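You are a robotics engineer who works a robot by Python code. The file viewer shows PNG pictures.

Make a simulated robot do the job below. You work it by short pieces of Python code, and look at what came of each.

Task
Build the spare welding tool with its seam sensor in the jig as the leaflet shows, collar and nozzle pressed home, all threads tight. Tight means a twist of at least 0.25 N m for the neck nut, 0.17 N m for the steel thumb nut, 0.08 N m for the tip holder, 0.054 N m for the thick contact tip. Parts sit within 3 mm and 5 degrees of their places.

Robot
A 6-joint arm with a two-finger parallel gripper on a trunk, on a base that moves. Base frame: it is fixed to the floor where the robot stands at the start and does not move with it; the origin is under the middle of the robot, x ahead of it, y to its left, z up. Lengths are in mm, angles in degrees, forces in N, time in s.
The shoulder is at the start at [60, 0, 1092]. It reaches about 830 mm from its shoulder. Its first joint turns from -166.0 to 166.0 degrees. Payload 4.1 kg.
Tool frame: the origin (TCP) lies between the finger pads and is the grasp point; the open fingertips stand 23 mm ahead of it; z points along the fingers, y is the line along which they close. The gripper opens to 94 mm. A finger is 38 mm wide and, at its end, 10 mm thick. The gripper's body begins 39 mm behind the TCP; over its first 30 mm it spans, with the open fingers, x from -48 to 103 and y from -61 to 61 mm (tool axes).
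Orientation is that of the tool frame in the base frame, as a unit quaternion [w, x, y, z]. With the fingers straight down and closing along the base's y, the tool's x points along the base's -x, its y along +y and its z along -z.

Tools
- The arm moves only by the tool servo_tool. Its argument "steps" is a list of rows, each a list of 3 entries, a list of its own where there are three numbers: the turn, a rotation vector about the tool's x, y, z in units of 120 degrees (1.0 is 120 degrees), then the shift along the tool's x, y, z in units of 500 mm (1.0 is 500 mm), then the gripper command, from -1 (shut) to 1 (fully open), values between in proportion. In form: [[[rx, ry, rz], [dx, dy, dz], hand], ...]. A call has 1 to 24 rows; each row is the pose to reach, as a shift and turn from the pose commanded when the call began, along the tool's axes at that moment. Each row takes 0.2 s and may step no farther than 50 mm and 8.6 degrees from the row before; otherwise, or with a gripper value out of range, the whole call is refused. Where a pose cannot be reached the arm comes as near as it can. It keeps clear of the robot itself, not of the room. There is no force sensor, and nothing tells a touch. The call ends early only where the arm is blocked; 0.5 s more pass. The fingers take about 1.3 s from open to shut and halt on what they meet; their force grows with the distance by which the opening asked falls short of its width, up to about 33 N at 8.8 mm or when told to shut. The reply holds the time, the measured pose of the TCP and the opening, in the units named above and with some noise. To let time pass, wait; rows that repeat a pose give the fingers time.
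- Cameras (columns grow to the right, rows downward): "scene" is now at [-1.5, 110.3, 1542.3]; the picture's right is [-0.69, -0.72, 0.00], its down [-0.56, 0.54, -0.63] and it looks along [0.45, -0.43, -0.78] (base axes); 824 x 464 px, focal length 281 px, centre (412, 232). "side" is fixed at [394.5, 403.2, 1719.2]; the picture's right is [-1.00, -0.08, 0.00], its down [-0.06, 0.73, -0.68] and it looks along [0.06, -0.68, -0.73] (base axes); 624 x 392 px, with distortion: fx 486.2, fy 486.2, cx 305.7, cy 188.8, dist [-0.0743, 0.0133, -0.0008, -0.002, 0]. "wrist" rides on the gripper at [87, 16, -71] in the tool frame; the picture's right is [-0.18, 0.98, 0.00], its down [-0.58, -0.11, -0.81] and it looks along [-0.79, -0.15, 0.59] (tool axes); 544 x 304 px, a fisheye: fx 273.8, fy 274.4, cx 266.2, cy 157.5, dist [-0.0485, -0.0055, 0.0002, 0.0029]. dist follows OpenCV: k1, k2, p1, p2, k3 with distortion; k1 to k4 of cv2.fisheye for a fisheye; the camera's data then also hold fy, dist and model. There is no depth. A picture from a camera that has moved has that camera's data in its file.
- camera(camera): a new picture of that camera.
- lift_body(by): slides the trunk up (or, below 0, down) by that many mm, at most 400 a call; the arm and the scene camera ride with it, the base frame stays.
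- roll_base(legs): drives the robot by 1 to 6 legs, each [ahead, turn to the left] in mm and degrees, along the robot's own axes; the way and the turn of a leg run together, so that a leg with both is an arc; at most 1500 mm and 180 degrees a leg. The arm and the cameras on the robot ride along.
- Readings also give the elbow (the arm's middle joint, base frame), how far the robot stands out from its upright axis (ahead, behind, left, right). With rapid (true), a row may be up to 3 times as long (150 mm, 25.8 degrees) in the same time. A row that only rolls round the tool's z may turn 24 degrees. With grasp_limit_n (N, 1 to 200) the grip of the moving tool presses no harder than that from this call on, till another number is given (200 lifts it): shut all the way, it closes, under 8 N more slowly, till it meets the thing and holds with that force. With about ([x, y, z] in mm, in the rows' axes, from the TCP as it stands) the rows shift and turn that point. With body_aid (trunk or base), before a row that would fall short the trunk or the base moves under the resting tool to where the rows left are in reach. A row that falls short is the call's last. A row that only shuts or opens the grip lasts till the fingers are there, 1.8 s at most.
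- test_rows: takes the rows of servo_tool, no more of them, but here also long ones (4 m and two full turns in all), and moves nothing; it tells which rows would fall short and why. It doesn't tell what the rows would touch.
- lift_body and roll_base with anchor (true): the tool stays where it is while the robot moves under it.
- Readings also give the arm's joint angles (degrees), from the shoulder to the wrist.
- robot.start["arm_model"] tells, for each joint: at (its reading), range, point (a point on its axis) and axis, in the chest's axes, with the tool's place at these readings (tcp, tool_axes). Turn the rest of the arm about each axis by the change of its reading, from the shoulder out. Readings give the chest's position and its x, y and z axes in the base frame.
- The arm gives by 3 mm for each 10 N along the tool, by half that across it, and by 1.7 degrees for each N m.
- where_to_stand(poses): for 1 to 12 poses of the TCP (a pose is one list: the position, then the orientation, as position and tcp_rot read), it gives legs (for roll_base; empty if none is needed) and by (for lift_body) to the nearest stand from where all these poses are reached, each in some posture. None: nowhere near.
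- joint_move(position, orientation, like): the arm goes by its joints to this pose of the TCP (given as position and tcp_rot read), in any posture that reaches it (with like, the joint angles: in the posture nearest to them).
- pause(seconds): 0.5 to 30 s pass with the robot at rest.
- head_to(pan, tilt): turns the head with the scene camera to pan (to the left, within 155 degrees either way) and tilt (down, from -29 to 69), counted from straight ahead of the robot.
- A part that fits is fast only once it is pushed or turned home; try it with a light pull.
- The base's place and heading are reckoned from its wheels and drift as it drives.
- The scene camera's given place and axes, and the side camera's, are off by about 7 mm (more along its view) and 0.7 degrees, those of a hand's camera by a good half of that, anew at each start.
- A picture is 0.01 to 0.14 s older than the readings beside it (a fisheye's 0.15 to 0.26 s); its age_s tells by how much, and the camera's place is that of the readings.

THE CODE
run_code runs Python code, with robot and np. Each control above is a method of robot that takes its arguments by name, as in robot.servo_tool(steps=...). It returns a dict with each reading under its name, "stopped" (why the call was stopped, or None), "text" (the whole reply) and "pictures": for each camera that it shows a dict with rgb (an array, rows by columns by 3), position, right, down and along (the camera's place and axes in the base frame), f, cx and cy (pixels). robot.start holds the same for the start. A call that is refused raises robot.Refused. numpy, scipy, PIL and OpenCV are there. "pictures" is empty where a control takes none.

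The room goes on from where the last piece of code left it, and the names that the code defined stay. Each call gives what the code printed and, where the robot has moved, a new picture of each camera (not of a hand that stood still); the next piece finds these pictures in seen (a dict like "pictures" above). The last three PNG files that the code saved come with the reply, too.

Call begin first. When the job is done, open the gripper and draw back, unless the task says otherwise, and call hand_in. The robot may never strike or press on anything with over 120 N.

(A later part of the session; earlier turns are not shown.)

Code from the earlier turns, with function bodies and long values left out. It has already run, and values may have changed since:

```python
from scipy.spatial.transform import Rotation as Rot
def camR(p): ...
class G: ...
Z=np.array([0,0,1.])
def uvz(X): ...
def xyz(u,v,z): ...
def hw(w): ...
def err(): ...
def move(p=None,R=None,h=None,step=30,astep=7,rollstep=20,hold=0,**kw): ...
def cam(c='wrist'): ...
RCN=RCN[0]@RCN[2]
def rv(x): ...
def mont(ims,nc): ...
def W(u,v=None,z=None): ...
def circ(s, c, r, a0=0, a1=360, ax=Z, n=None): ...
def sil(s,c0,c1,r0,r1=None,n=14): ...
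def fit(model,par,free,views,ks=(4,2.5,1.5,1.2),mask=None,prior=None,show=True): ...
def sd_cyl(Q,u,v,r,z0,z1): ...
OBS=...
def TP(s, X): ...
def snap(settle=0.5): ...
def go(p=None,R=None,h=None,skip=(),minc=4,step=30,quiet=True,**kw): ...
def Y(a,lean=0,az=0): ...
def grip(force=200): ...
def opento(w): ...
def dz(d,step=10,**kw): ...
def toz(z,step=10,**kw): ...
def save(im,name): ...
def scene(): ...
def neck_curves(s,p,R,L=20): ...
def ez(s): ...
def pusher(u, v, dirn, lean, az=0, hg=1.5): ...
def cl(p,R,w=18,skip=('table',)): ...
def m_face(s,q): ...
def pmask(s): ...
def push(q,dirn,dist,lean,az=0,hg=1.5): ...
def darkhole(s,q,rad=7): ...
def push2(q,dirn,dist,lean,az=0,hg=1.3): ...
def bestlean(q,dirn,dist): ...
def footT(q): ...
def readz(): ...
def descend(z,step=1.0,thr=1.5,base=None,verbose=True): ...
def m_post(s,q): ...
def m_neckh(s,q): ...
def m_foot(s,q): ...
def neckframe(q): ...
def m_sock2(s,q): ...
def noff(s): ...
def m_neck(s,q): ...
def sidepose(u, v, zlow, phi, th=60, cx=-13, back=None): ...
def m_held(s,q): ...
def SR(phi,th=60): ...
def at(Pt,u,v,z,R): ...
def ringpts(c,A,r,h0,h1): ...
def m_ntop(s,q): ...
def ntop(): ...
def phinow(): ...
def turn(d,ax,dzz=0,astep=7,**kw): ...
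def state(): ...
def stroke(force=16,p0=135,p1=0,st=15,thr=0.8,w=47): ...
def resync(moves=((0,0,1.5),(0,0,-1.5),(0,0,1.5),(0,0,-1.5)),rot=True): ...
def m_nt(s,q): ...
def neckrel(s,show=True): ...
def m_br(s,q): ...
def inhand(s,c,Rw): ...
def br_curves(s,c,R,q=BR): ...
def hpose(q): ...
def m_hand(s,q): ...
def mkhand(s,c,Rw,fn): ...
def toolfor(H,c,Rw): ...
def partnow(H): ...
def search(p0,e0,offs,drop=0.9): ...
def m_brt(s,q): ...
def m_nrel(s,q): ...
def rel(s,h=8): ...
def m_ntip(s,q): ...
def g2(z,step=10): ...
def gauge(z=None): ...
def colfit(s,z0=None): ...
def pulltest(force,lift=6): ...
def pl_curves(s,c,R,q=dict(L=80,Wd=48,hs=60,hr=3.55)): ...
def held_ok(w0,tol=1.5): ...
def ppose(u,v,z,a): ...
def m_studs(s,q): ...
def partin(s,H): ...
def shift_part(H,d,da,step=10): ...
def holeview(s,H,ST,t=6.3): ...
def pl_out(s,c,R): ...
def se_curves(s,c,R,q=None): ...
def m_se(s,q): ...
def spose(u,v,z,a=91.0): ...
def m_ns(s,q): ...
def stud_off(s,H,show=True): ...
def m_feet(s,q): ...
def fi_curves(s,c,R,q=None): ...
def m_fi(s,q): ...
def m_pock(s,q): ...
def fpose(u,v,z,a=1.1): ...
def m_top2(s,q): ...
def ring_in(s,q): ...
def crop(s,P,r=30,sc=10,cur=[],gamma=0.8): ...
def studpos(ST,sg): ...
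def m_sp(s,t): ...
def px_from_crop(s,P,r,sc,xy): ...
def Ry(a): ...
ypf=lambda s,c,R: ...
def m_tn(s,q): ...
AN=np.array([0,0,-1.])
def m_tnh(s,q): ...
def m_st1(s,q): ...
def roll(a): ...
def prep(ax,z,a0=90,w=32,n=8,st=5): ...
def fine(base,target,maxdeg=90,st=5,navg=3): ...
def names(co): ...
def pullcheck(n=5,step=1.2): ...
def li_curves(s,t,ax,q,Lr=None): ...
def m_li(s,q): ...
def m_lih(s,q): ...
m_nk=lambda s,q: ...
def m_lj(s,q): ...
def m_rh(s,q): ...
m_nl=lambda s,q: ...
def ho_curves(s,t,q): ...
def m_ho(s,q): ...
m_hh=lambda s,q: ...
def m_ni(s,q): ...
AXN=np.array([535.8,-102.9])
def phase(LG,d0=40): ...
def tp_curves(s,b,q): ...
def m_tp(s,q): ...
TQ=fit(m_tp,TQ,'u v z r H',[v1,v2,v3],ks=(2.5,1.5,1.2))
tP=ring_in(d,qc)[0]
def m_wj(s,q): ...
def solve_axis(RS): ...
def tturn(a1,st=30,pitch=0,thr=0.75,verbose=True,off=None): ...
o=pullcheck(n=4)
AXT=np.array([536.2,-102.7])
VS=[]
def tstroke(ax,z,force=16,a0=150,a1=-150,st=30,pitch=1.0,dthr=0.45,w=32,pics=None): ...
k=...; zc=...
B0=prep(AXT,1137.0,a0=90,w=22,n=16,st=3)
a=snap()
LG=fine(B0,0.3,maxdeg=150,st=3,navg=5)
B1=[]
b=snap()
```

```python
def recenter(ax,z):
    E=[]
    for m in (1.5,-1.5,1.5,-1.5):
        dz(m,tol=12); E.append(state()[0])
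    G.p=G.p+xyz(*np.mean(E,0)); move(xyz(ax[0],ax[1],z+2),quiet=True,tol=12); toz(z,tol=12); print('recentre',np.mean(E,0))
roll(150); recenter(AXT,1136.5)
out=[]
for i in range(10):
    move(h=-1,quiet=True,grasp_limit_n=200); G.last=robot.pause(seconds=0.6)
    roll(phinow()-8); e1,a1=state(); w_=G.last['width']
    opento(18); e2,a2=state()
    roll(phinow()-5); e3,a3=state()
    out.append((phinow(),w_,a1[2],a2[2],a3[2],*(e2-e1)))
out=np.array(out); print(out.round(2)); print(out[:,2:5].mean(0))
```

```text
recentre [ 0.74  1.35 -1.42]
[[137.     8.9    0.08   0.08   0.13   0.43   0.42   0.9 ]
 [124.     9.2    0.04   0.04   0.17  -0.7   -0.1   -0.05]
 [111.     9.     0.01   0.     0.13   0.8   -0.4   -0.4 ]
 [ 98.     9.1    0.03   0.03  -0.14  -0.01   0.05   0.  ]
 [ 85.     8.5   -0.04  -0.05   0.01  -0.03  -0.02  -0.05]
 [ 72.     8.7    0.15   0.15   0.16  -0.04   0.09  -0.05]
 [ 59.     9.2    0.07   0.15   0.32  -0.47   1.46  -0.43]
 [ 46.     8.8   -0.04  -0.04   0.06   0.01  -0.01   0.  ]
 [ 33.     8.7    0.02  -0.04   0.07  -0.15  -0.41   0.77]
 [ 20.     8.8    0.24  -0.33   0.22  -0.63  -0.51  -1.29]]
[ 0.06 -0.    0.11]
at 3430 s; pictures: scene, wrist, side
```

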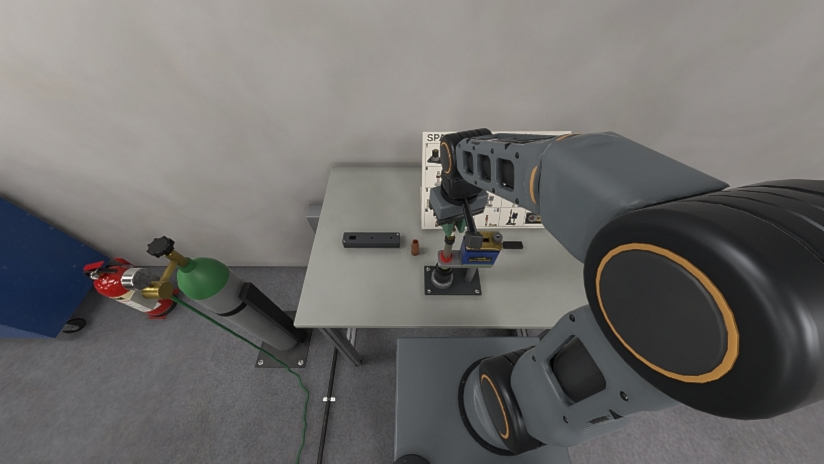

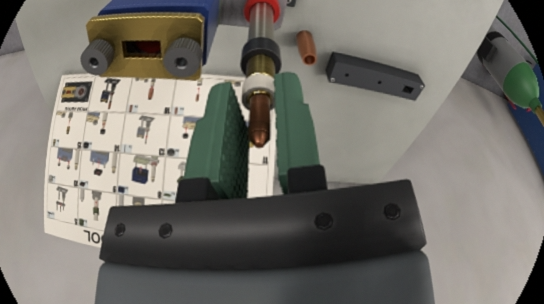

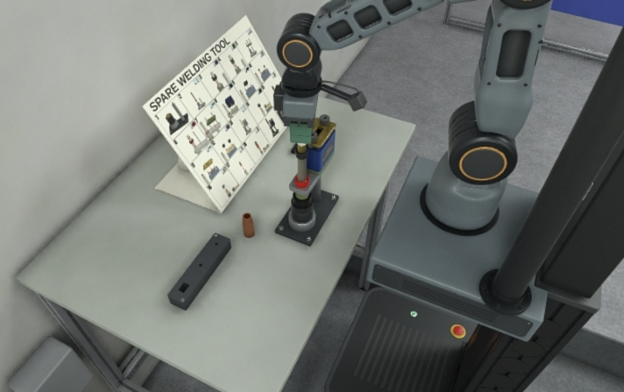

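```python
def raw():
    G.last=robot.pause(seconds=0.5); c=cam(); eR=G.DR@camR(c)@RCN.T
    return (round(phinow(),1),uvz(err()[1])[2],uvz(Rot.from_matrix(eR@G.R.T).as_rotvec(degrees=True))[2],G.last['joint angles'][6],G.last['width'],*uvz(err()[0]))
def microrun(n,st):
    o=[]
    for i in range(n): roll(phinow()-st); o.append(raw())
    return o
O1=microrun(8,1.5)
move(h=-1,quiet=True,grasp_limit_n=200); O2=[raw()]+microrun(40,1.5)
opento(18); O3=[raw()]+microrun(6,1.5)
np.set_printoptions(linewidth=200)
for O in (O1,O2,O3): print(np.array(O).round(2)); print()
```

```text
[[18.5  -0.06 -0.06 -3.3  18.   -0.64  1.44  0.75]
 [17.   -0.05 -0.   -1.7  18.   -0.68  1.54  0.75]
 [15.5  -0.16 -0.05 -0.2  18.   -0.68  1.54  0.65]
 [14.   -0.03 -0.11  1.1  18.    0.91  0.09  0.05]
 [12.5  -0.02 -0.12  2.7  18.   -1.48 -0.35  0.35]
 [11.   -0.02  0.02  4.2  18.   -1.51 -0.26  0.25]
 [ 9.5  -0.12 -0.13  5.8  18.   -1.55 -0.17  0.15]
 [ 8.   -0.01 -0.14  6.7  18.   -1.61 -0.29  0.15]]

[[  8.     0.11  -0.1    6.7    9.1   -1.61  -0.29   0.05]
 [  6.5    0.11   0.05   8.1    9.1   -1.51  -0.26   0.05]
 [  5.     0.11   0.1    9.6    9.1   -1.38  -0.32   0.05]
 [  3.5    0.33   0.22  11.     9.1   -1.38  -0.32   0.05]
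 [  2.    -0.01   0.01  12.9    9.1   -1.51  -0.26   0.05]
 [  0.5    0.32   0.24  14.2    9.1   -1.42  -0.23   0.05]
 [ -1.     0.2    0.08  15.8    8.9   -1.51  -0.26   0.05]
 [ -2.5    0.29   0.3   17.2    8.9   -1.42  -0.23   0.05]
 [ -4.    -0.08   0.03  19.     8.7   -1.51  -0.26   0.05]
 [ -5.5    0.     0.11  20.4    8.7   -1.55  -0.17   0.05]
 [ -7.     0.09   0.04  21.9    8.7   -1.23  -0.16   0.05]
 [ -8.5    0.06   0.1   23.3    9.    -1.23  -0.16   0.15]
 [-10.     0.03   0.15  24.8    9.    -1.2   -0.25   0.15]
 [-11.5    0.22   0.2   26.4    9.    -1.33  -0.19   0.15]
 [-13.     0.27   0.22  27.8    9.    -1.2   -0.25   0.15]
 [-14.5   -0.01  -0.06  29.5    9.    -1.1   -0.22   0.15]
 [-16.     0.15   0.03  30.9    9.    -1.01  -0.18   0.15]
 [-17.5    0.35   0.4   32.4    9.    -1.01  -0.18   0.15]
 [-19.     0.04   0.04  33.9    9.    -1.16  -0.35   0.25]
 [-20.5    0.3    0.13  35.4    9.    -1.01  -0.18   0.25]
 [-22.     0.46   0.4   36.7    9.    -1.1   -0.22   0.25]
 [-23.5    0.11  -0.06  38.6    8.5   -1.07  -0.31   0.25]
 [-25.     0.02   0.02  40.2    8.5   -0.42  -0.93  -1.35]
 [-26.5    0.13  -0.01  41.3    8.6   -0.7   -1.03  -1.35]
 [-28.     0.25   0.24  42.8    8.6   -0.83  -0.97  -1.35]
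 [-29.5    0.36   0.29  44.4    8.6   -0.9   -0.78  -1.35]
 [-31.    -0.03  -0.02  46.     8.4   -0.86  -0.87  -1.25]
 [-32.5    0.08  -0.01  47.4    8.4   -0.86  -0.87  -1.25]
 [-34.     0.2    0.04  48.9    8.4   -0.86  -0.87  -1.25]
 [-35.5    0.26   0.21  50.3    9.3   -0.64  -0.9   -1.25]
 [-37.     0.17   0.28  52.     9.3   -0.73  -0.93  -1.25]
 [-38.5   -0.12  -0.06  53.8    9.3   -0.68  -0.81  -1.15]
 [-40.     0.04  -0.04  55.1    9.3   -0.77  -0.84  -1.15]
 [-41.5    0.36   0.14  56.5    9.3   -0.73  -0.93  -1.15]
 [-43.     0.12   0.05  57.7    9.3   -0.79  -1.06  -1.15]
 [-44.5    0.38   0.25  59.1    9.3   -0.7   -1.03  -1.15]
 [-46.     0.29   0.21  60.8    8.7   -0.83  -0.97  -1.15]
 [-47.5    0.29   0.29  62.2    8.7   -0.83  -0.97  -1.15]
 [-49.     0.08   0.01  64.     8.6   -0.83  -0.97  -1.05]
 [-50.5    0.08   0.06  65.4    9.1   -0.73  -0.93  -1.05]
 [-52.     0.18   0.01  67.1    9.1   -0.8   -0.75  -1.05]]

[[-52.     0.18   0.07  66.8   17.9   -0.87  -0.56  -0.95]
 [-53.5   -0.03  -0.05  68.6   17.9   -0.14   0.35   0.65]
 [-55.    -0.    -0.13  70.1   17.9   -0.17   0.44   0.55]
 [-56.5   -0.22  -0.06  71.7   17.9   -0.21   0.54   0.55]
 [-58.    -0.03  -0.02  73.2   17.9   -0.24   0.63   0.45]
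 [-59.5   -0.07  -0.15  74.7   17.9   -0.24   0.63   0.35]
 [-61.    -0.03  -0.21  76.2   17.9   -0.28   0.72   0.35]]
at 3485 s; pictures: scene, wrist, side
```

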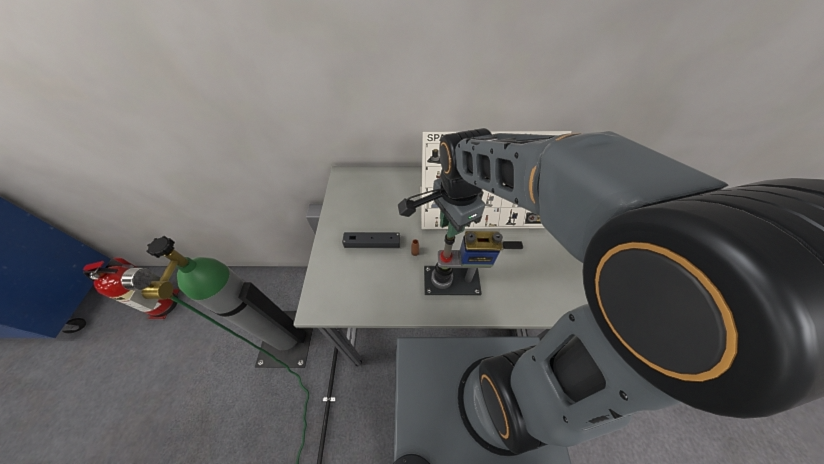

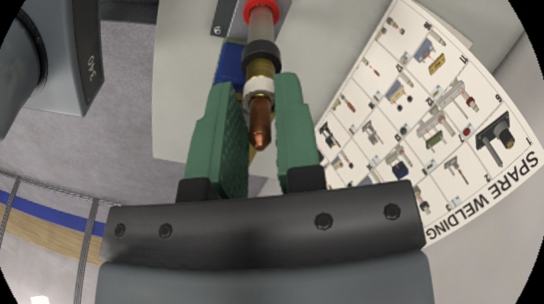

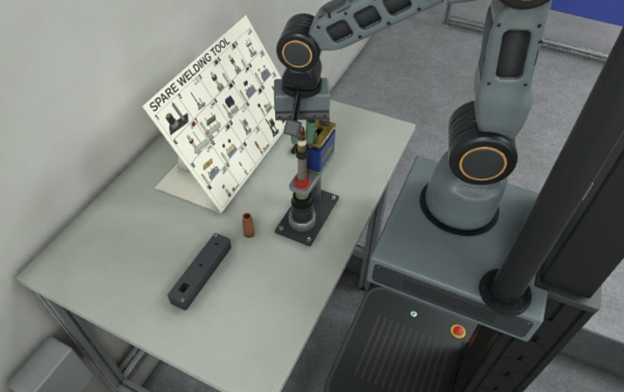

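```python
A2=np.array(O2)[1:,1:3].mean(1); A0=np.r_[np.array(O1)[:,1:3].mean(1),np.array(O3)[1:,1:3].mean(1)]; print('mean Nm',(A2.mean()-A0.mean())/1.7,'peaks',(np.sort(A2)[-6:].mean()-A0.mean())/1.7)
opento(30); dz(28,step=8); roll(0); resync(); a=snap(); roll(90); b=snap(); roll(-90); c=snap()
TJ=fit(m_tp,dict(TQ,u=536,v=-102.7,z=1110),'u v z',[a,b,c],ks=(2.5,1.5,1.2))
save(mont([crop(s,W(536,-102.8,1116),r=40,sc=7,gamma=0.6,cur=m_tp(s,TJ)) for s in (a,b,c)],3),'b.png')
OBS['tipj']=lambda Q: sd_cyl(Q,536,-102.8,5,1109,1139)
go(xyz(536,-102.8,1195),Y(-90)); go(xyz(630,-24.6,1195),Y(-90),h=hw(40))
ZU,ZV=630,-24.6
print([(a_,cl(xyz(ZU,ZV,893),Y(a_),38,skip=('table','nozzle'))[0]) for a_ in (0,-45,-90,-135)])
go(xyz(ZU,ZV,975),Y(-90),step=25); resync()
go(xyz(ZU,ZV,945),Y(-90)); v1=snap()
go(xyz(ZU,ZV+42,922),Y(-90),minc=3); v3=snap()
save(mont([crop(s,W(ZU,ZV,882),r=60,sc=6,gamma=0.7) for s in (v1,v3)],2),'a.png')
```

```text
mean Nm 0.1252327867231958 peaks 0.24212656092244683
resync [-0.69  0.08 -0.39] [ 0.24 -0.19 -0.27] sd [0.15 0.34 0.44]
u=536.05(0.03) v=-102.23(0.04) z=1109.15(0.08) | n 143/156 med 0.24 px
[(0, (18.2, 'rack', 'hand')), (-45, (14.7, 'rack', 'hand')), (-90, (18.1, 'brj', 'hand')), (-135, (23.6, 'rack', 'hand'))]
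resync [-0.05 -0.28  1.29] [-0.13 -0.16  0.04] sd [0.34 0.5  0.36]
at 3509 s; pictures: scene, wrist, side, b.png, a.png
```

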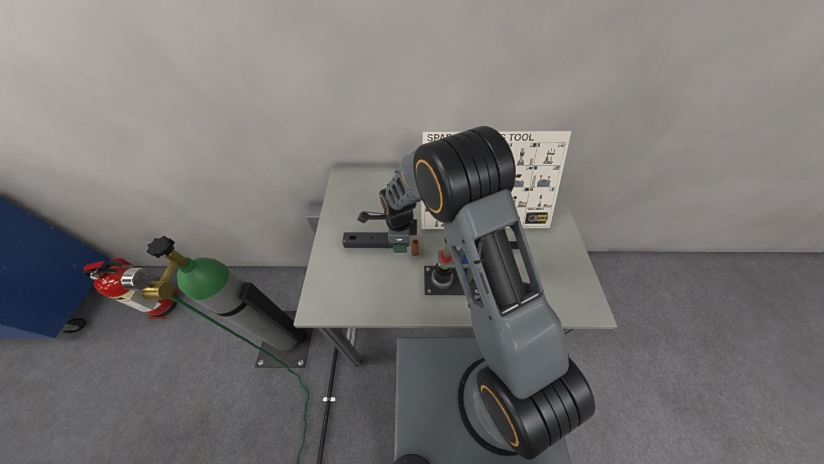

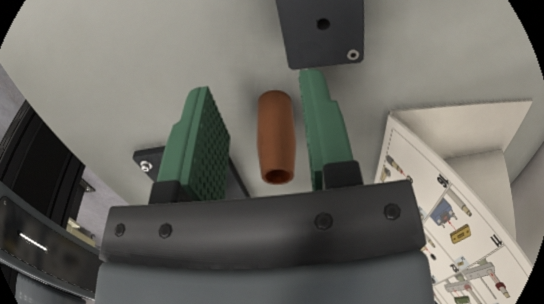

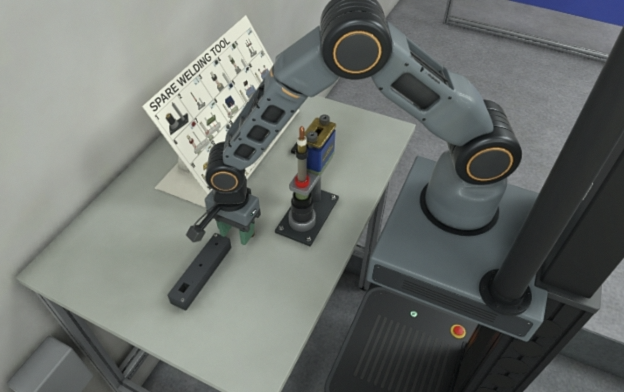

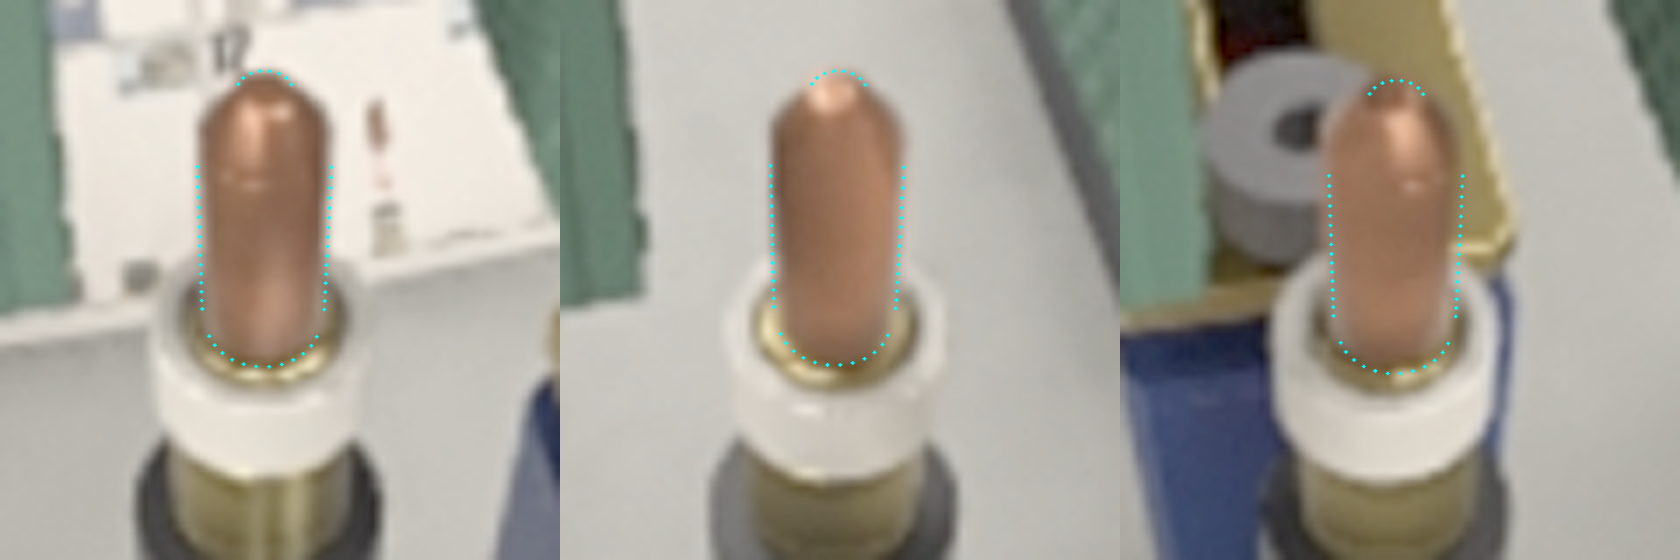

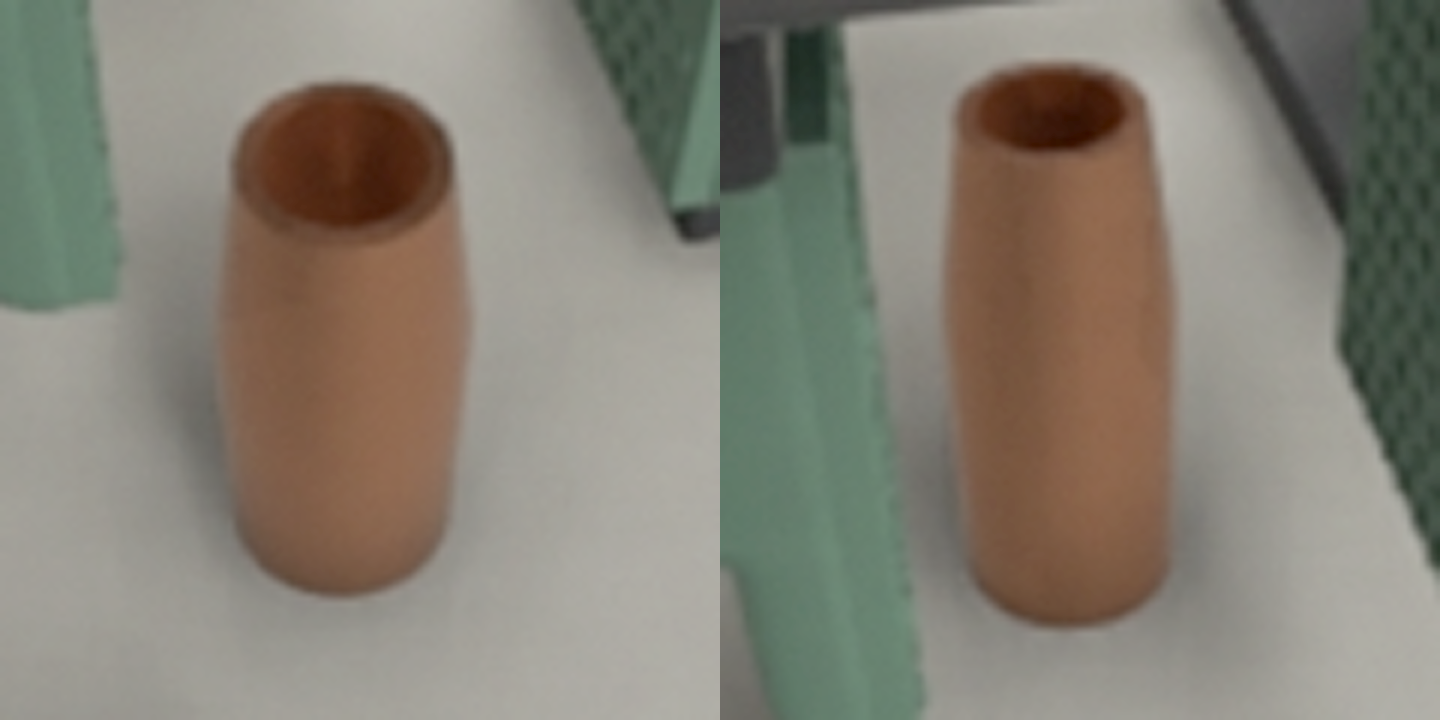

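```python
go(xyz(ZU,ZV+42,950),Y(-90),minc=3); go(xyz(ZU,ZV,950),Y(-90)); go(xyz(ZU,ZV,945),Y(0)); v2=snap()
def nz_curves(s,b,q):
    t=b+Z*q['H']
    return [circ(s,t,q['rt'],100,260,n=16),circ(s,t,q['ri'],n=24),circ(s,b,q['r']-0.2,-70,70,n=16)]+sil(s,b+Z*3,b+Z*(q['hc']-3),q['r'],n=16)+sil(s,b+Z*(q['hc']+2),b+Z*(q['H']-2),q['r']-(q['r']-q['rt'])*2/(q['H']-q['hc']),q['rt']+(q['r']-q['rt'])*2/(q['H']-q['hc']),n=10)
def m_nz(s,q): return nz_curves(s,W(q['u'],q['v'],q['z']),q)
NZ=fit(m_nz,dict(u=ZU,v=ZV,z=850,H=62,r=12,rt=9,ri=7.3,hc=40),'u v H',[v1,v2,v3],ks=(6,4,2.5))
NZ=fit(m_nz,NZ,'u v z H r rt ri hc',[v1,v2,v3],ks=(2.5,1.5,1.2))
save(mont([crop(s,W(ZU,ZV,882),r=60,sc=5,gamma=0.7,cur=m_nz(s,NZ)) for s in (v1,v2,v3)],3),'a.png')
```

```text
u=631.04(0.03) v=-25.27(0.03) H=61.67(0.05) | n 314/324 med 0.49 px
u=631.02(0.03) v=-25.41(0.03) z=848.70(0.17) H=62.60(0.18) r=12.28(0.04) rt=9.30(0.05) ri=7.30(0.03) hc=39.82(0.74) | n 297/324 med 0.22 px
at 3514 s; pictures: scene, wrist, side, a.png
```

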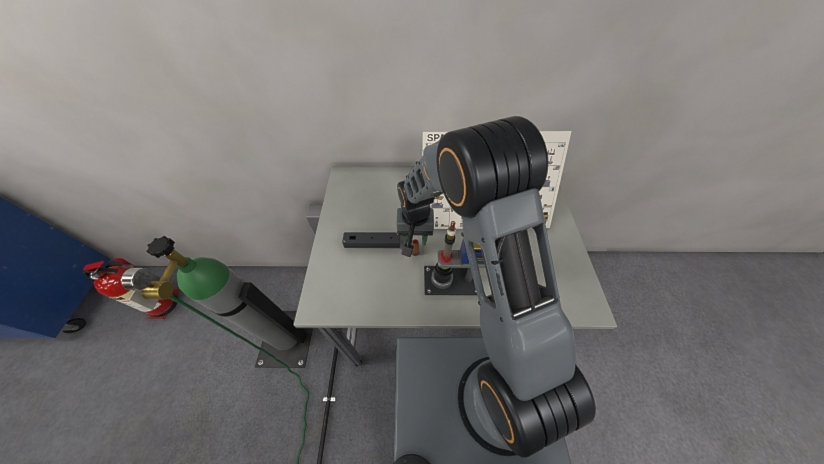

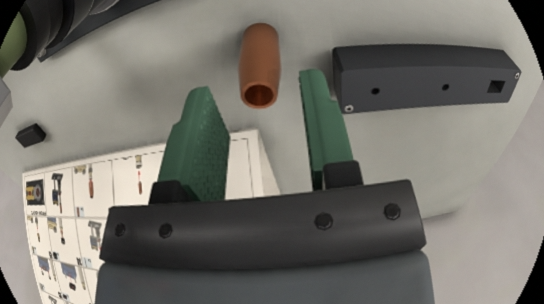

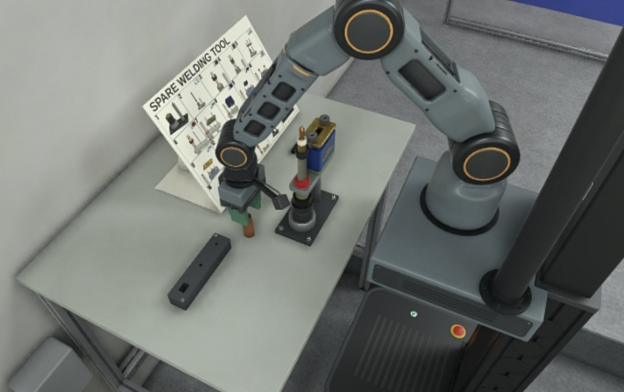

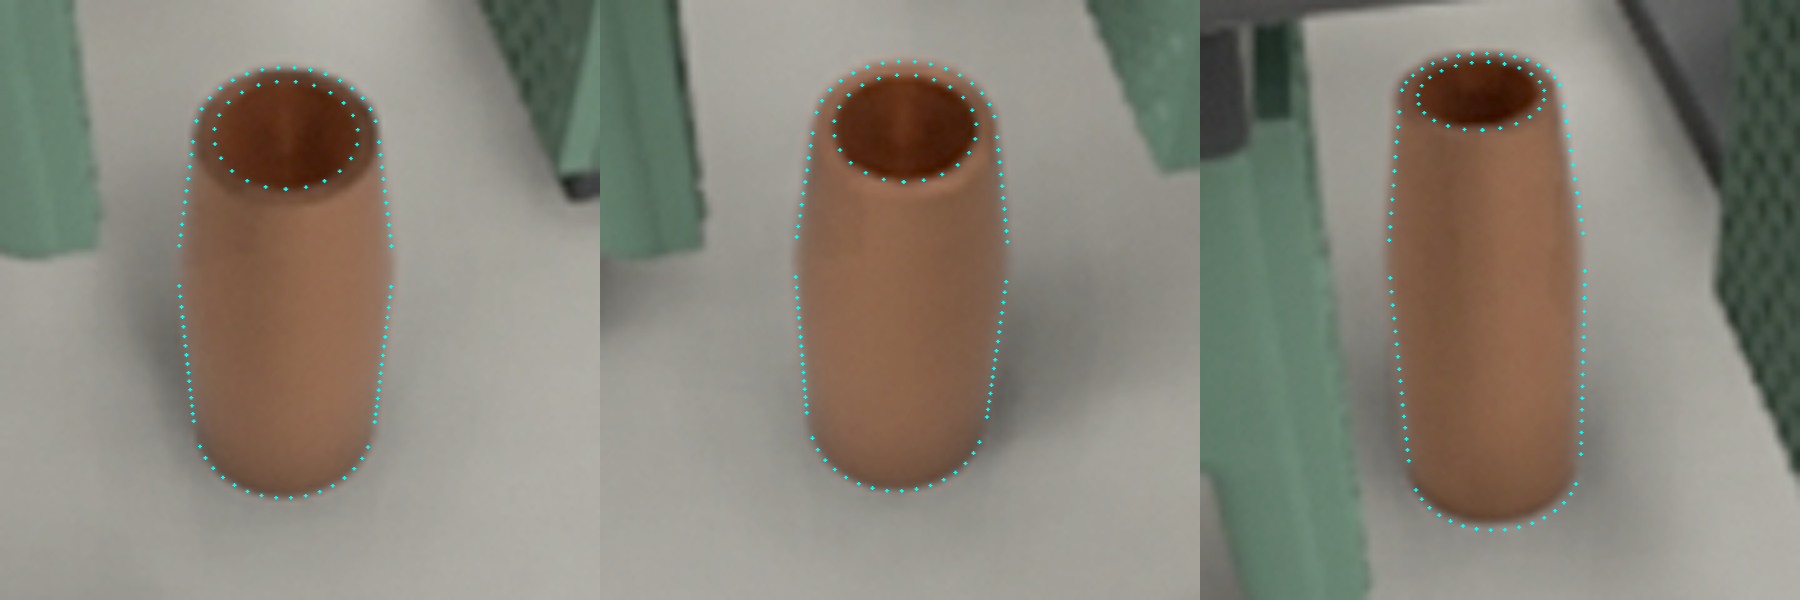

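```python
NZ.update(z=849.5,H=62)
go(xyz(631.0,-25.6,930),Y(0),h=hw(38),skip=('nozzle',)); go(xyz(631.0,-25.6,891),Y(0),skip=('nozzle',),step=8)
c=snap(); qc=fit(m_nz,NZ,'u v',[c],ks=(2.5,1.5)); print(ring_in(c,qc)[0])
w=grip(6); opento(38); go(R=Y(-90),skip=('nozzle',))
c=snap(); qc=fit(m_nz,qc,'u v',[c],ks=(2.5,1.5)); print(ring_in(c,qc)[0])
w0=grip(200); d=snap(); qd=fit(m_nz,qc,'u v',[d],ks=(2.5,1.5)); tZ=ring_in(d,qd)[0]; print(tZ)
OBS.pop('nozzle',None)
dz(10,step=3); G.held=np.vstack([ringpts(tZ,AN,12.4,0,20)]); held_ok(w0); e_=snap()
m_zh=lambda s,q: nz_curves(s,TP(s,[q['x'],q['y'],q['z']]),NZ)
HZ=fit(m_zh,dict(x=tZ[0],y=0.35,z=tZ[2]),'x',[e_],ks=(2.5,1.5))
save(mont([crop(s,TP(s,[0,0,12]),r=70,sc=4.2,gamma=0.7,cur=cu) for s,cu in ((c,m_nz(c,qc)),(d,m_nz(d,qd)),(e_,m_zh(e_,HZ)))],3),'a.png')
```

```text
u=631.43(0.08) v=-25.75(0.04) | n 72/108 med 0.35 px
[-0.12  0.55 40.94]
grip width 24.6 err [-0.06 -0.41 -1.05]
u=631.41(0.04) v=-25.50(0.09) | n 73/108 med 0.28 px
[ 0.33  0.37 41.04]
grip width 24.3 err [-0.13 -0.22 -0.95]
u=631.37(0.11) v=-25.47(0.08) | n 28/108 med 0.30 px
[ 0.29  0.31 40.98]
x=0.34(0.07) | n 27/108 med 0.12 px
at 3526 s; pictures: scene, wrist, side, a.png
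```

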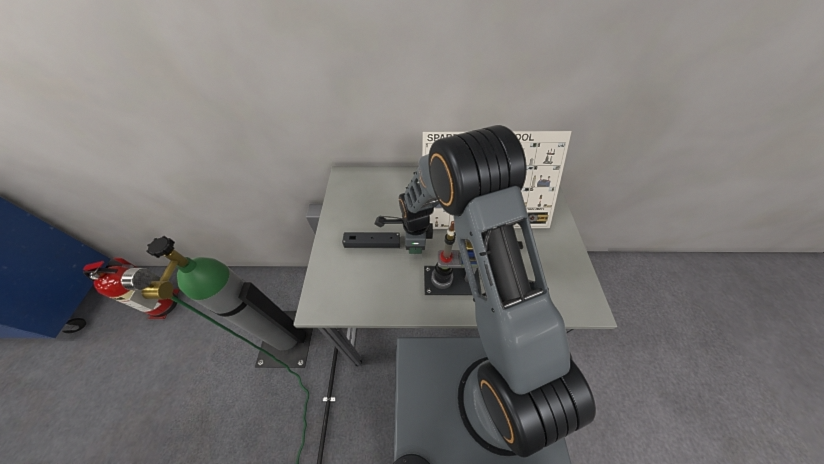

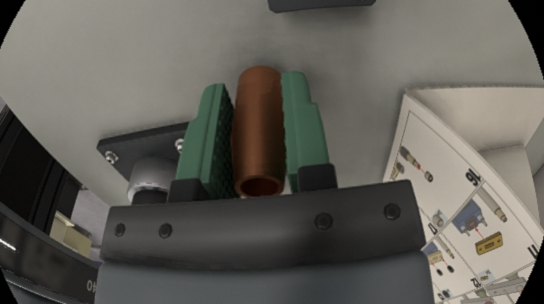

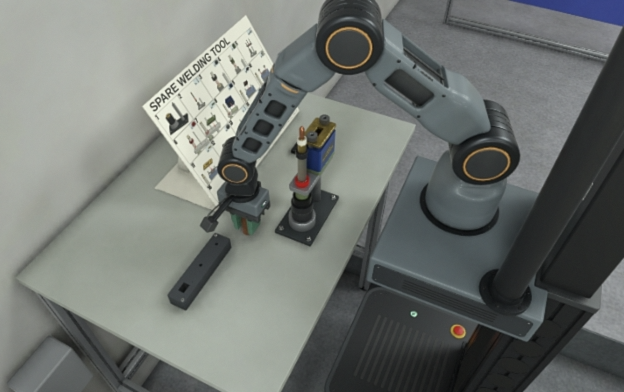

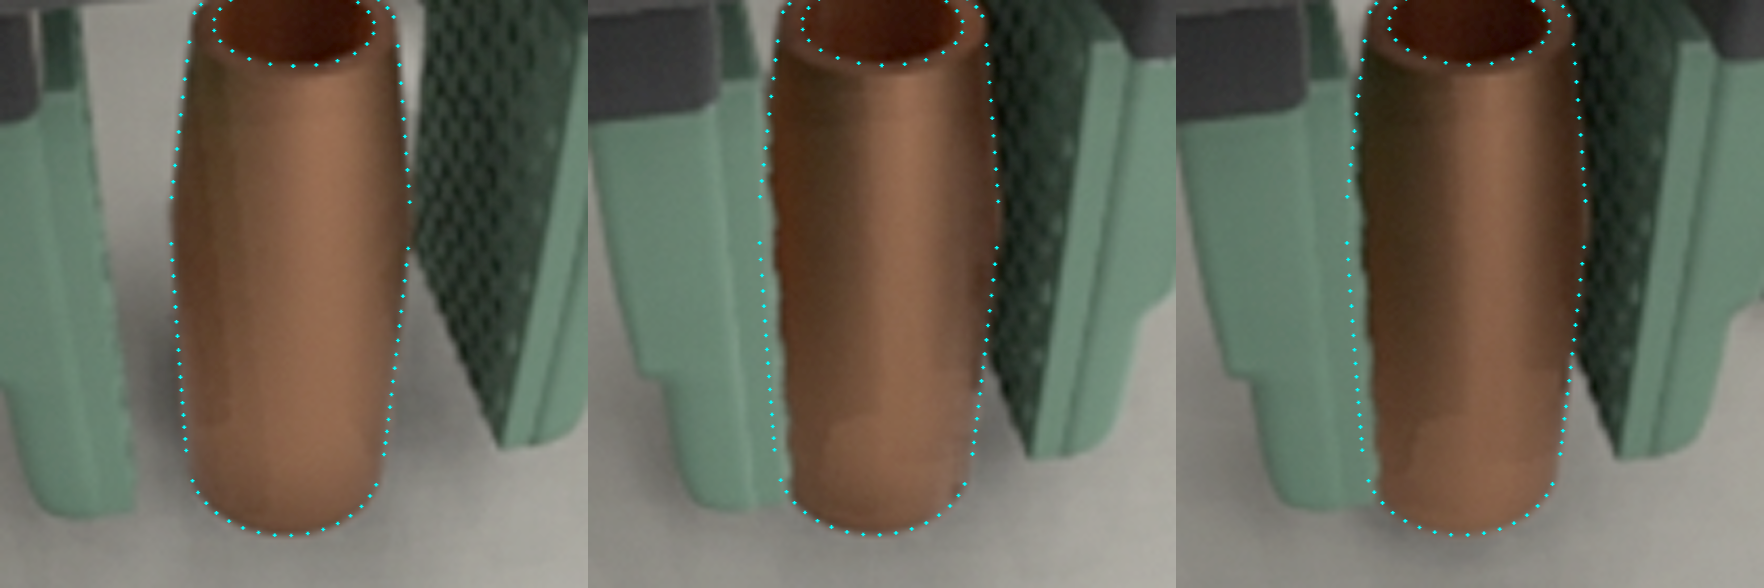

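```python
tZ=np.array([0.25,0.35,41.0])
go(xyz(631,-25.5,1205),Y(-90),step=25); held_ok(w0)
go(at(tZ,*AXT,1164,Y(-90)),Y(-90),step=20)
go(at(tZ,*AXT,1146,Y(-90)),Y(-90),step=10); resync(); held_ok(w0)
def m_wj2(s,q):
    c=W(q['u'],q['v'],q['z']); w_=c-Z*0.8; i_=c-Z*31
    return [circ(s,c,5.9,-80,80,n=18),circ(s,w_-Z*10,8.9,-70,70)]+sil(s,w_-Z*8.5,w_-Z*1.5,9,n=6)+[circ(s,i_-Z*13.2,11.9,-70,70)]+sil(s,i_-Z*11,i_-Z*2,11.9,n=8)+sil(s,c-Z*28,c-Z*14,7.9,n=8)+sil(s,c+Z*4,c+Z*16,4.9,n=8)
RS=[];VS=[]
for a_ in (-90,0,90):
    roll(a_); s=snap(); q=fit(m_wj2,dict(u=535.9,v=-102.7,z=1109.85),'u v',[s],ks=(2.5,1.5,1.2),show=False); t_=ring_in(s,q)[0]; RS.append((a_,*t_)); VS.append((s,q)); print(a_,t_,round(q['u'],1),round(q['v'],1))
sol=solve_axis(RS)
save(mont([crop(s,W(*AXN,1118),r=45,sc=6.5,gamma=0.7,cur=m_wj2(s,q)+m_zh(s,HZ)) for s,q in VS],3),'a.png')
```

```text
resync [ 0.97 -0.23 -0.25] [-0.11  0.35  0.29] sd [0.44 0.36 0.25]
-90 [ 0.41  0.8  76.47] 536.8 -102.7
0 [ 0.03  0.26 76.16] 536.6 -102.2
90 [ 0.12  0.55 76.5 ] 536.0 -102.7
centre [0.24 0.54] offset uv [0.15 0.  ] res [-0.17 -0.11  0.05  0.28  0.11 -0.17]
at 3541 s; pictures: scene, wrist, side, a.png
```

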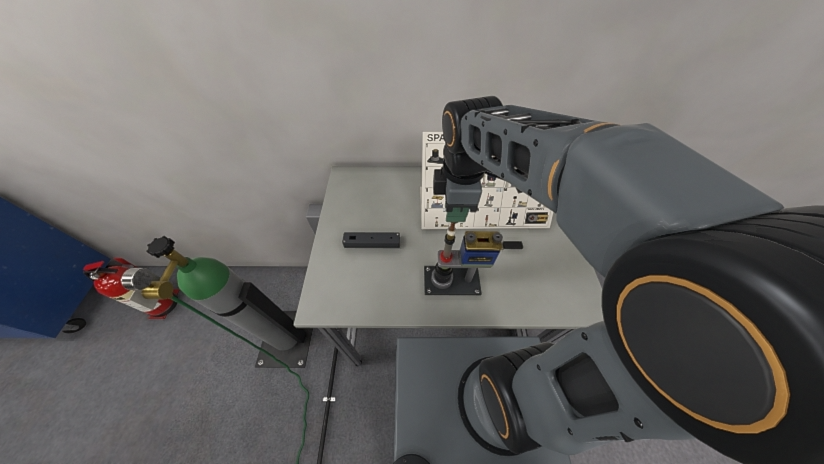

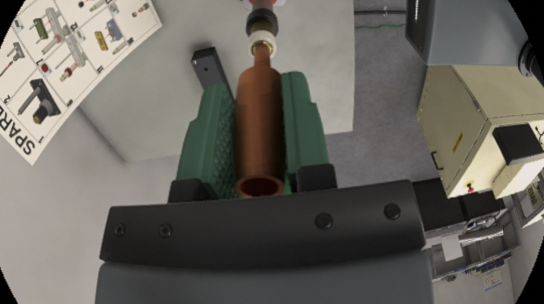

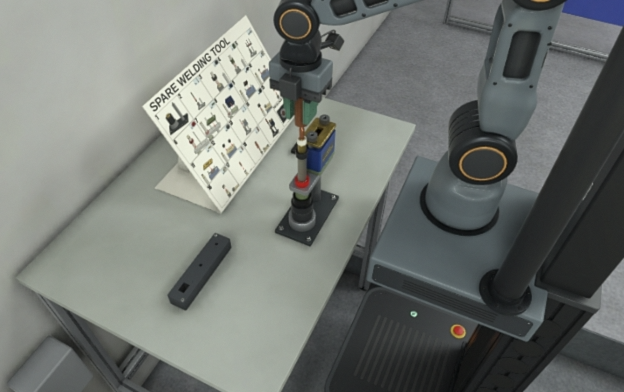

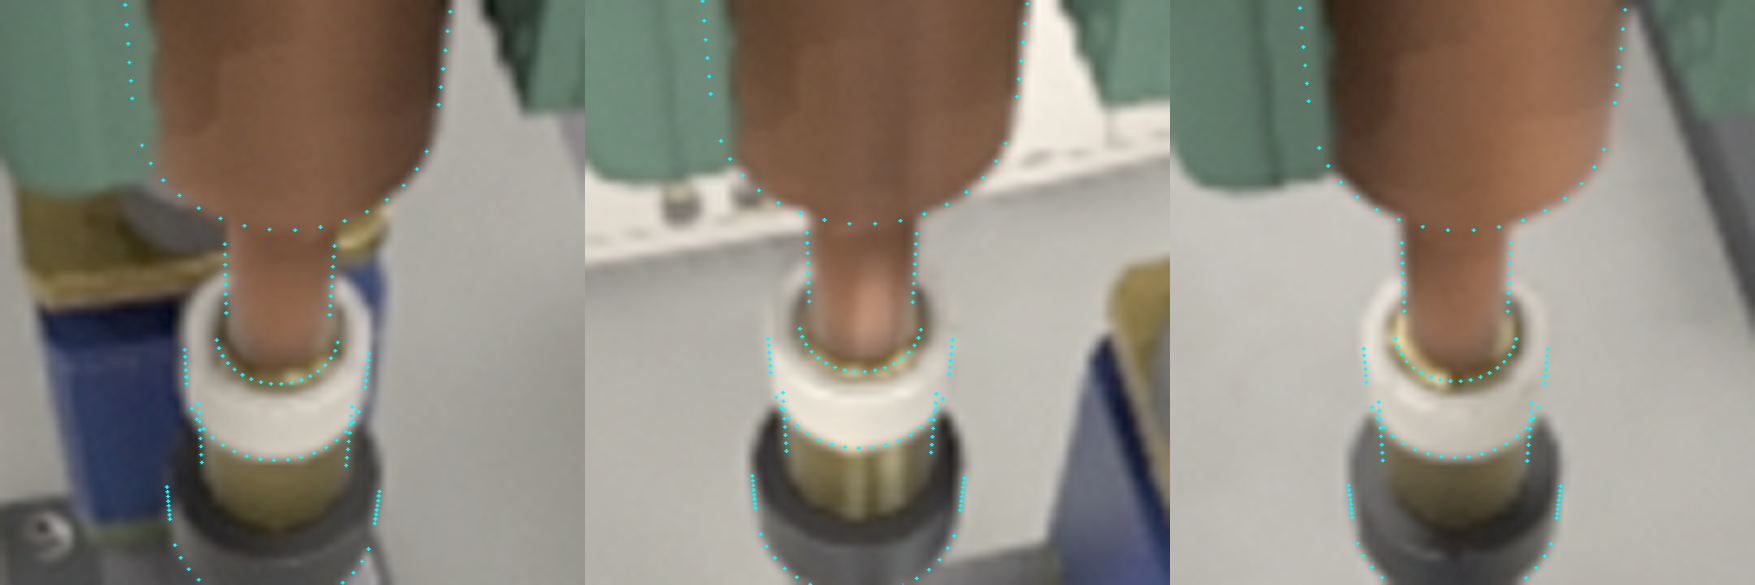

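```python
r=descend(1155,step=6,thr=2.2); s=snap(); q=fit(m_wj2,q,'u v',[s],ks=(2.5,1.5,1.2),show=False); t_=ring_in(s,q)[0]; print(t_)
if r is None and np.hypot(t_[0]-0.25,t_[1]-0.35)<1.0:
    r=descend(1114,step=1.5,thr=2.2,base=0)
s2=snap(); print(r,G.last['width'],uvz(TP(s2,tZ)))
save(mont([crop(s_,TP(s_,[0,0,35]),r=50,sc=6.5,gamma=0.7,cur=m_zh(s_,HZ)) for s_ in (s,s2)],2),'a.png')
```

```text
free [(1180.8, 0.5), (1174.8, 0.6), (1168.8, 0.7), (1162.8, 0.8), (1156.8, 0.6), (1155.0, 0.3)] lat [0.11 0.05]
[-0.05  0.61 44.92]
contact [(1128.0, 0.2), (1126.5, 0.8), (1125.0, 1.5), (1123.5, 1.8), (1122.0, 2.7)] lat [-1.2   0.82] -> z 1124.7
1124.6908199512332 23.8 [ 535.18 -102.61 1083.7 ]
at 3571 s; pictures: scene, wrist, side, a.png
```

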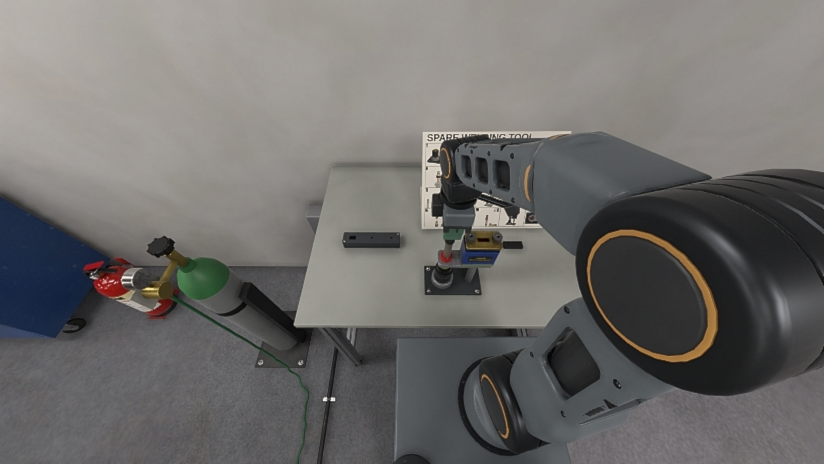

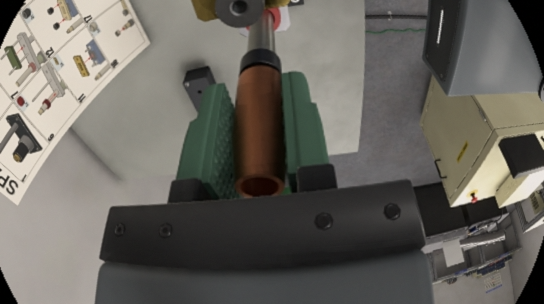

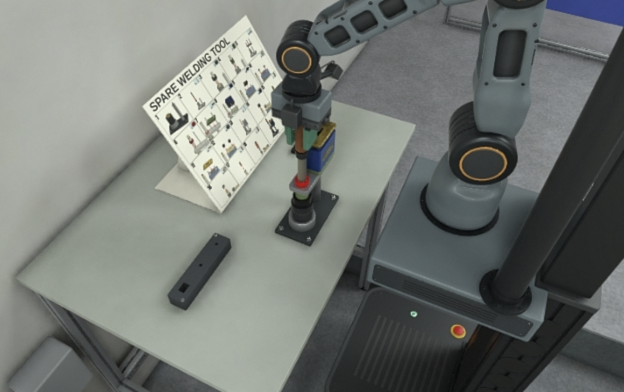

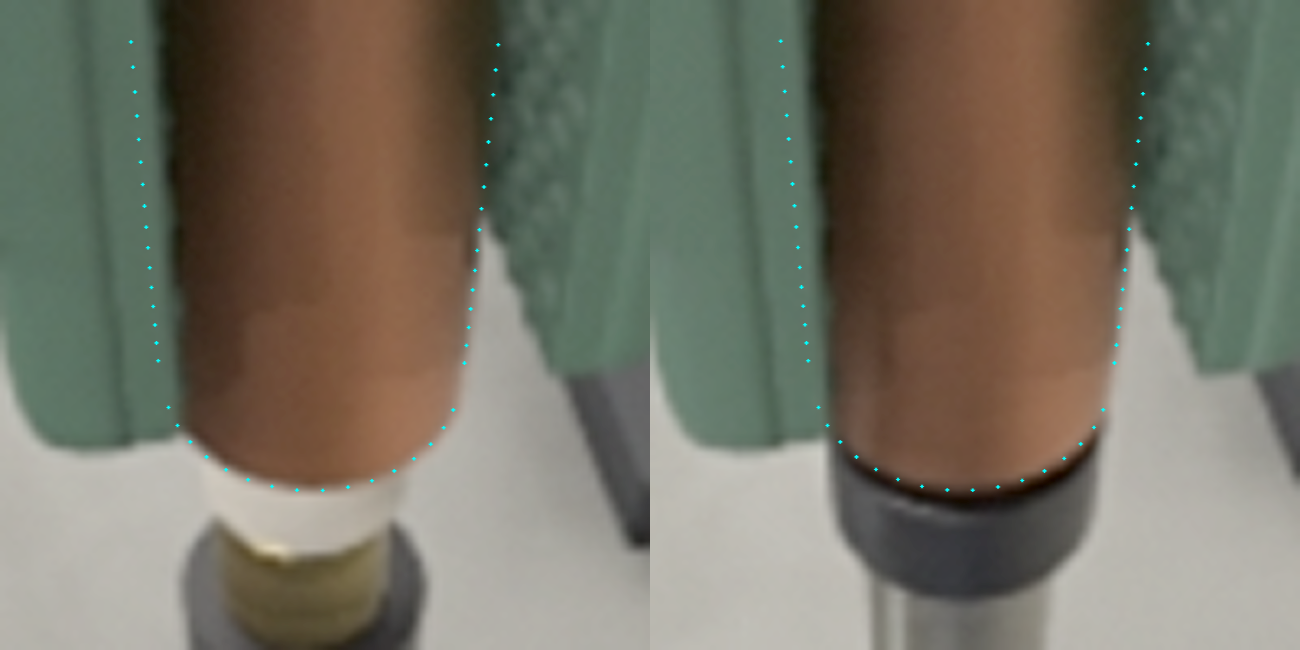

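```python
move(G.p+xyz(-0.6,0.4,0),quiet=True,tol=14)
out=[]; VS=[]
for i in range(12):
    dz(-1.5,tol=16); e=readz(); s=snap(0); hz=fit(m_zh,HZ,'z',[s],ks=(2.5,1.5),show=False)['z']
    out.append((round(G.p[2],1),round(G.p[2]+e[2],1),'%.0fN'%(e[2]/0.3),round(hz,1),round(G.p[2]+e[2]-hz,1),e[:2].round(1).tolist(),G.last['width'])); VS.append(s)
    if e[2]>10 or hz<38.5: break
for o in out: print(o)
save(mont([crop(s_,TP(s_,[0,0,38]),r=36,sc=8,gamma=0.6,cur=m_zh(s_,HZ)) for s_ in (VS[0],VS[len(VS)//2],VS[-1])],3),'a.png')
```

```text
(1120.5, 1123.3, '9N', 40.9, 1082.4, [0.1, 0.3], 23.8)
(1119.0, 1123.0, '13N', 40.9, 1082.2, [0.0, 0.3], 23.8)
(1117.5, 1122.6, '17N', 41.0, 1081.6, [-0.8, 0.0], 23.8)
(1116.0, 1120.5, '15N', 41.0, 1079.5, [0.0, 0.5], 23.8)
(1114.5, 1119.3, '16N', 40.9, 1078.4, [-0.4, 0.2], 23.8)
(1113.0, 1119.3, '21N', 40.9, 1078.3, [-0.4, 0.2], 23.8)
(1111.5, 1119.2, '26N', 40.9, 1078.4, [-0.4, 0.2], 23.8)
(1110.0, 1119.3, '31N', 40.9, 1078.4, [-0.4, 0.2], 23.8)
(1108.5, 1119.2, '36N', 40.9, 1078.3, [-0.4, 0.2], 23.8)
at 3580 s; pictures: scene, wrist, side, a.png
```

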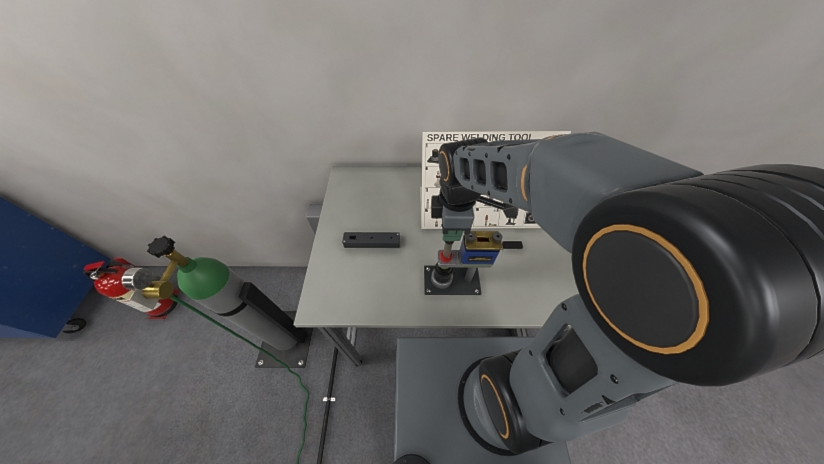

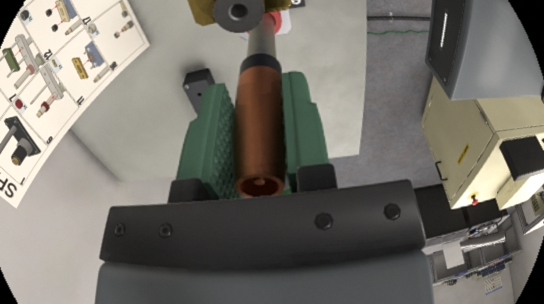

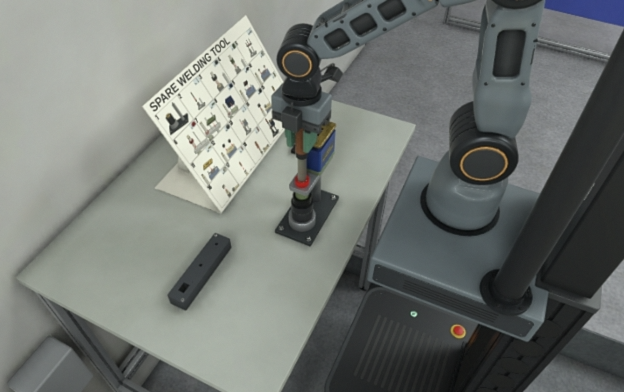

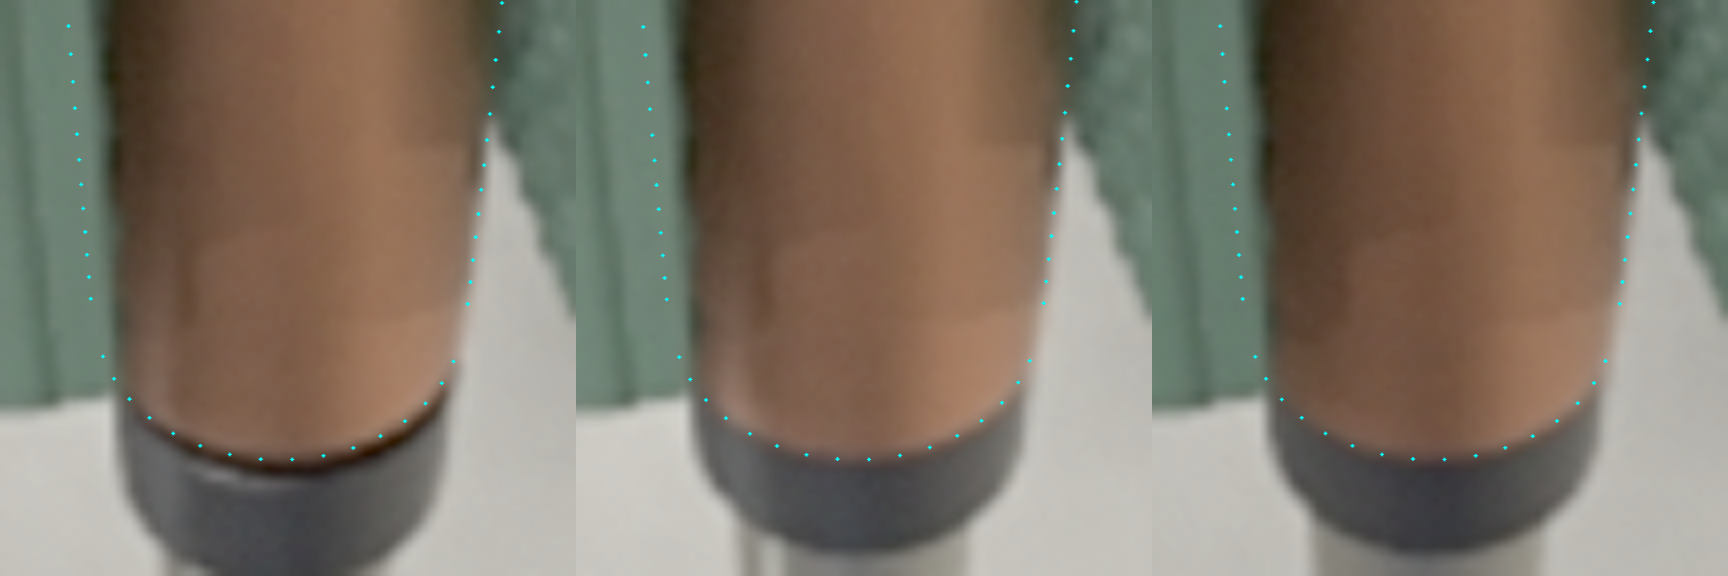

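```python
toz(1118,step=3,tol=16); o=pullcheck(n=3,step=1.0)
toz(1112,step=2,tol=16); e=readz(); print('re-press',G.p[2]+e[2],e[2]/0.3)
toz(1118.8,step=2,tol=16); print(readz())
opento(40); G.held=None; a=snap()
dz(55,step=8); resync(); b=snap(); roll(0); c=snap(); roll(-90); d=snap()
ZJ=fit(m_nz,dict(NZ,u=536,v=-102.7,z=1078.8),'u v z',[a,b,c,d],ks=(2.5,1.5,1.2))
OBS['nozj']=lambda Q: sd_cyl(Q,536,-102.8,12.5,1078,1141)
save(mont([crop(s,W(536,-102.8,1105),r=55,sc=5,gamma=0.6,cur=m_nz(s,ZJ)) for s in (b,c,d)],3),'a.png')
```

```text
[(1119.0, 1119.2, 0.2), (1120.0, 1118.8, -1.2), (1121.0, 1118.9, -2.1)]
re-press 1119.177019418823 23.923398062743217
[-0.22  0.57  0.63]
resync [ 0.13  0.15 -0.21] [ 0.1 -0.3 -0.2] sd [0.3  0.74 0.59]
u=536.10(0.03) v=-103.24(0.03) z=1079.29(0.05) | n 282/432 med 0.25 px
at 3598 s; pictures: scene, wrist, side, a.png
```

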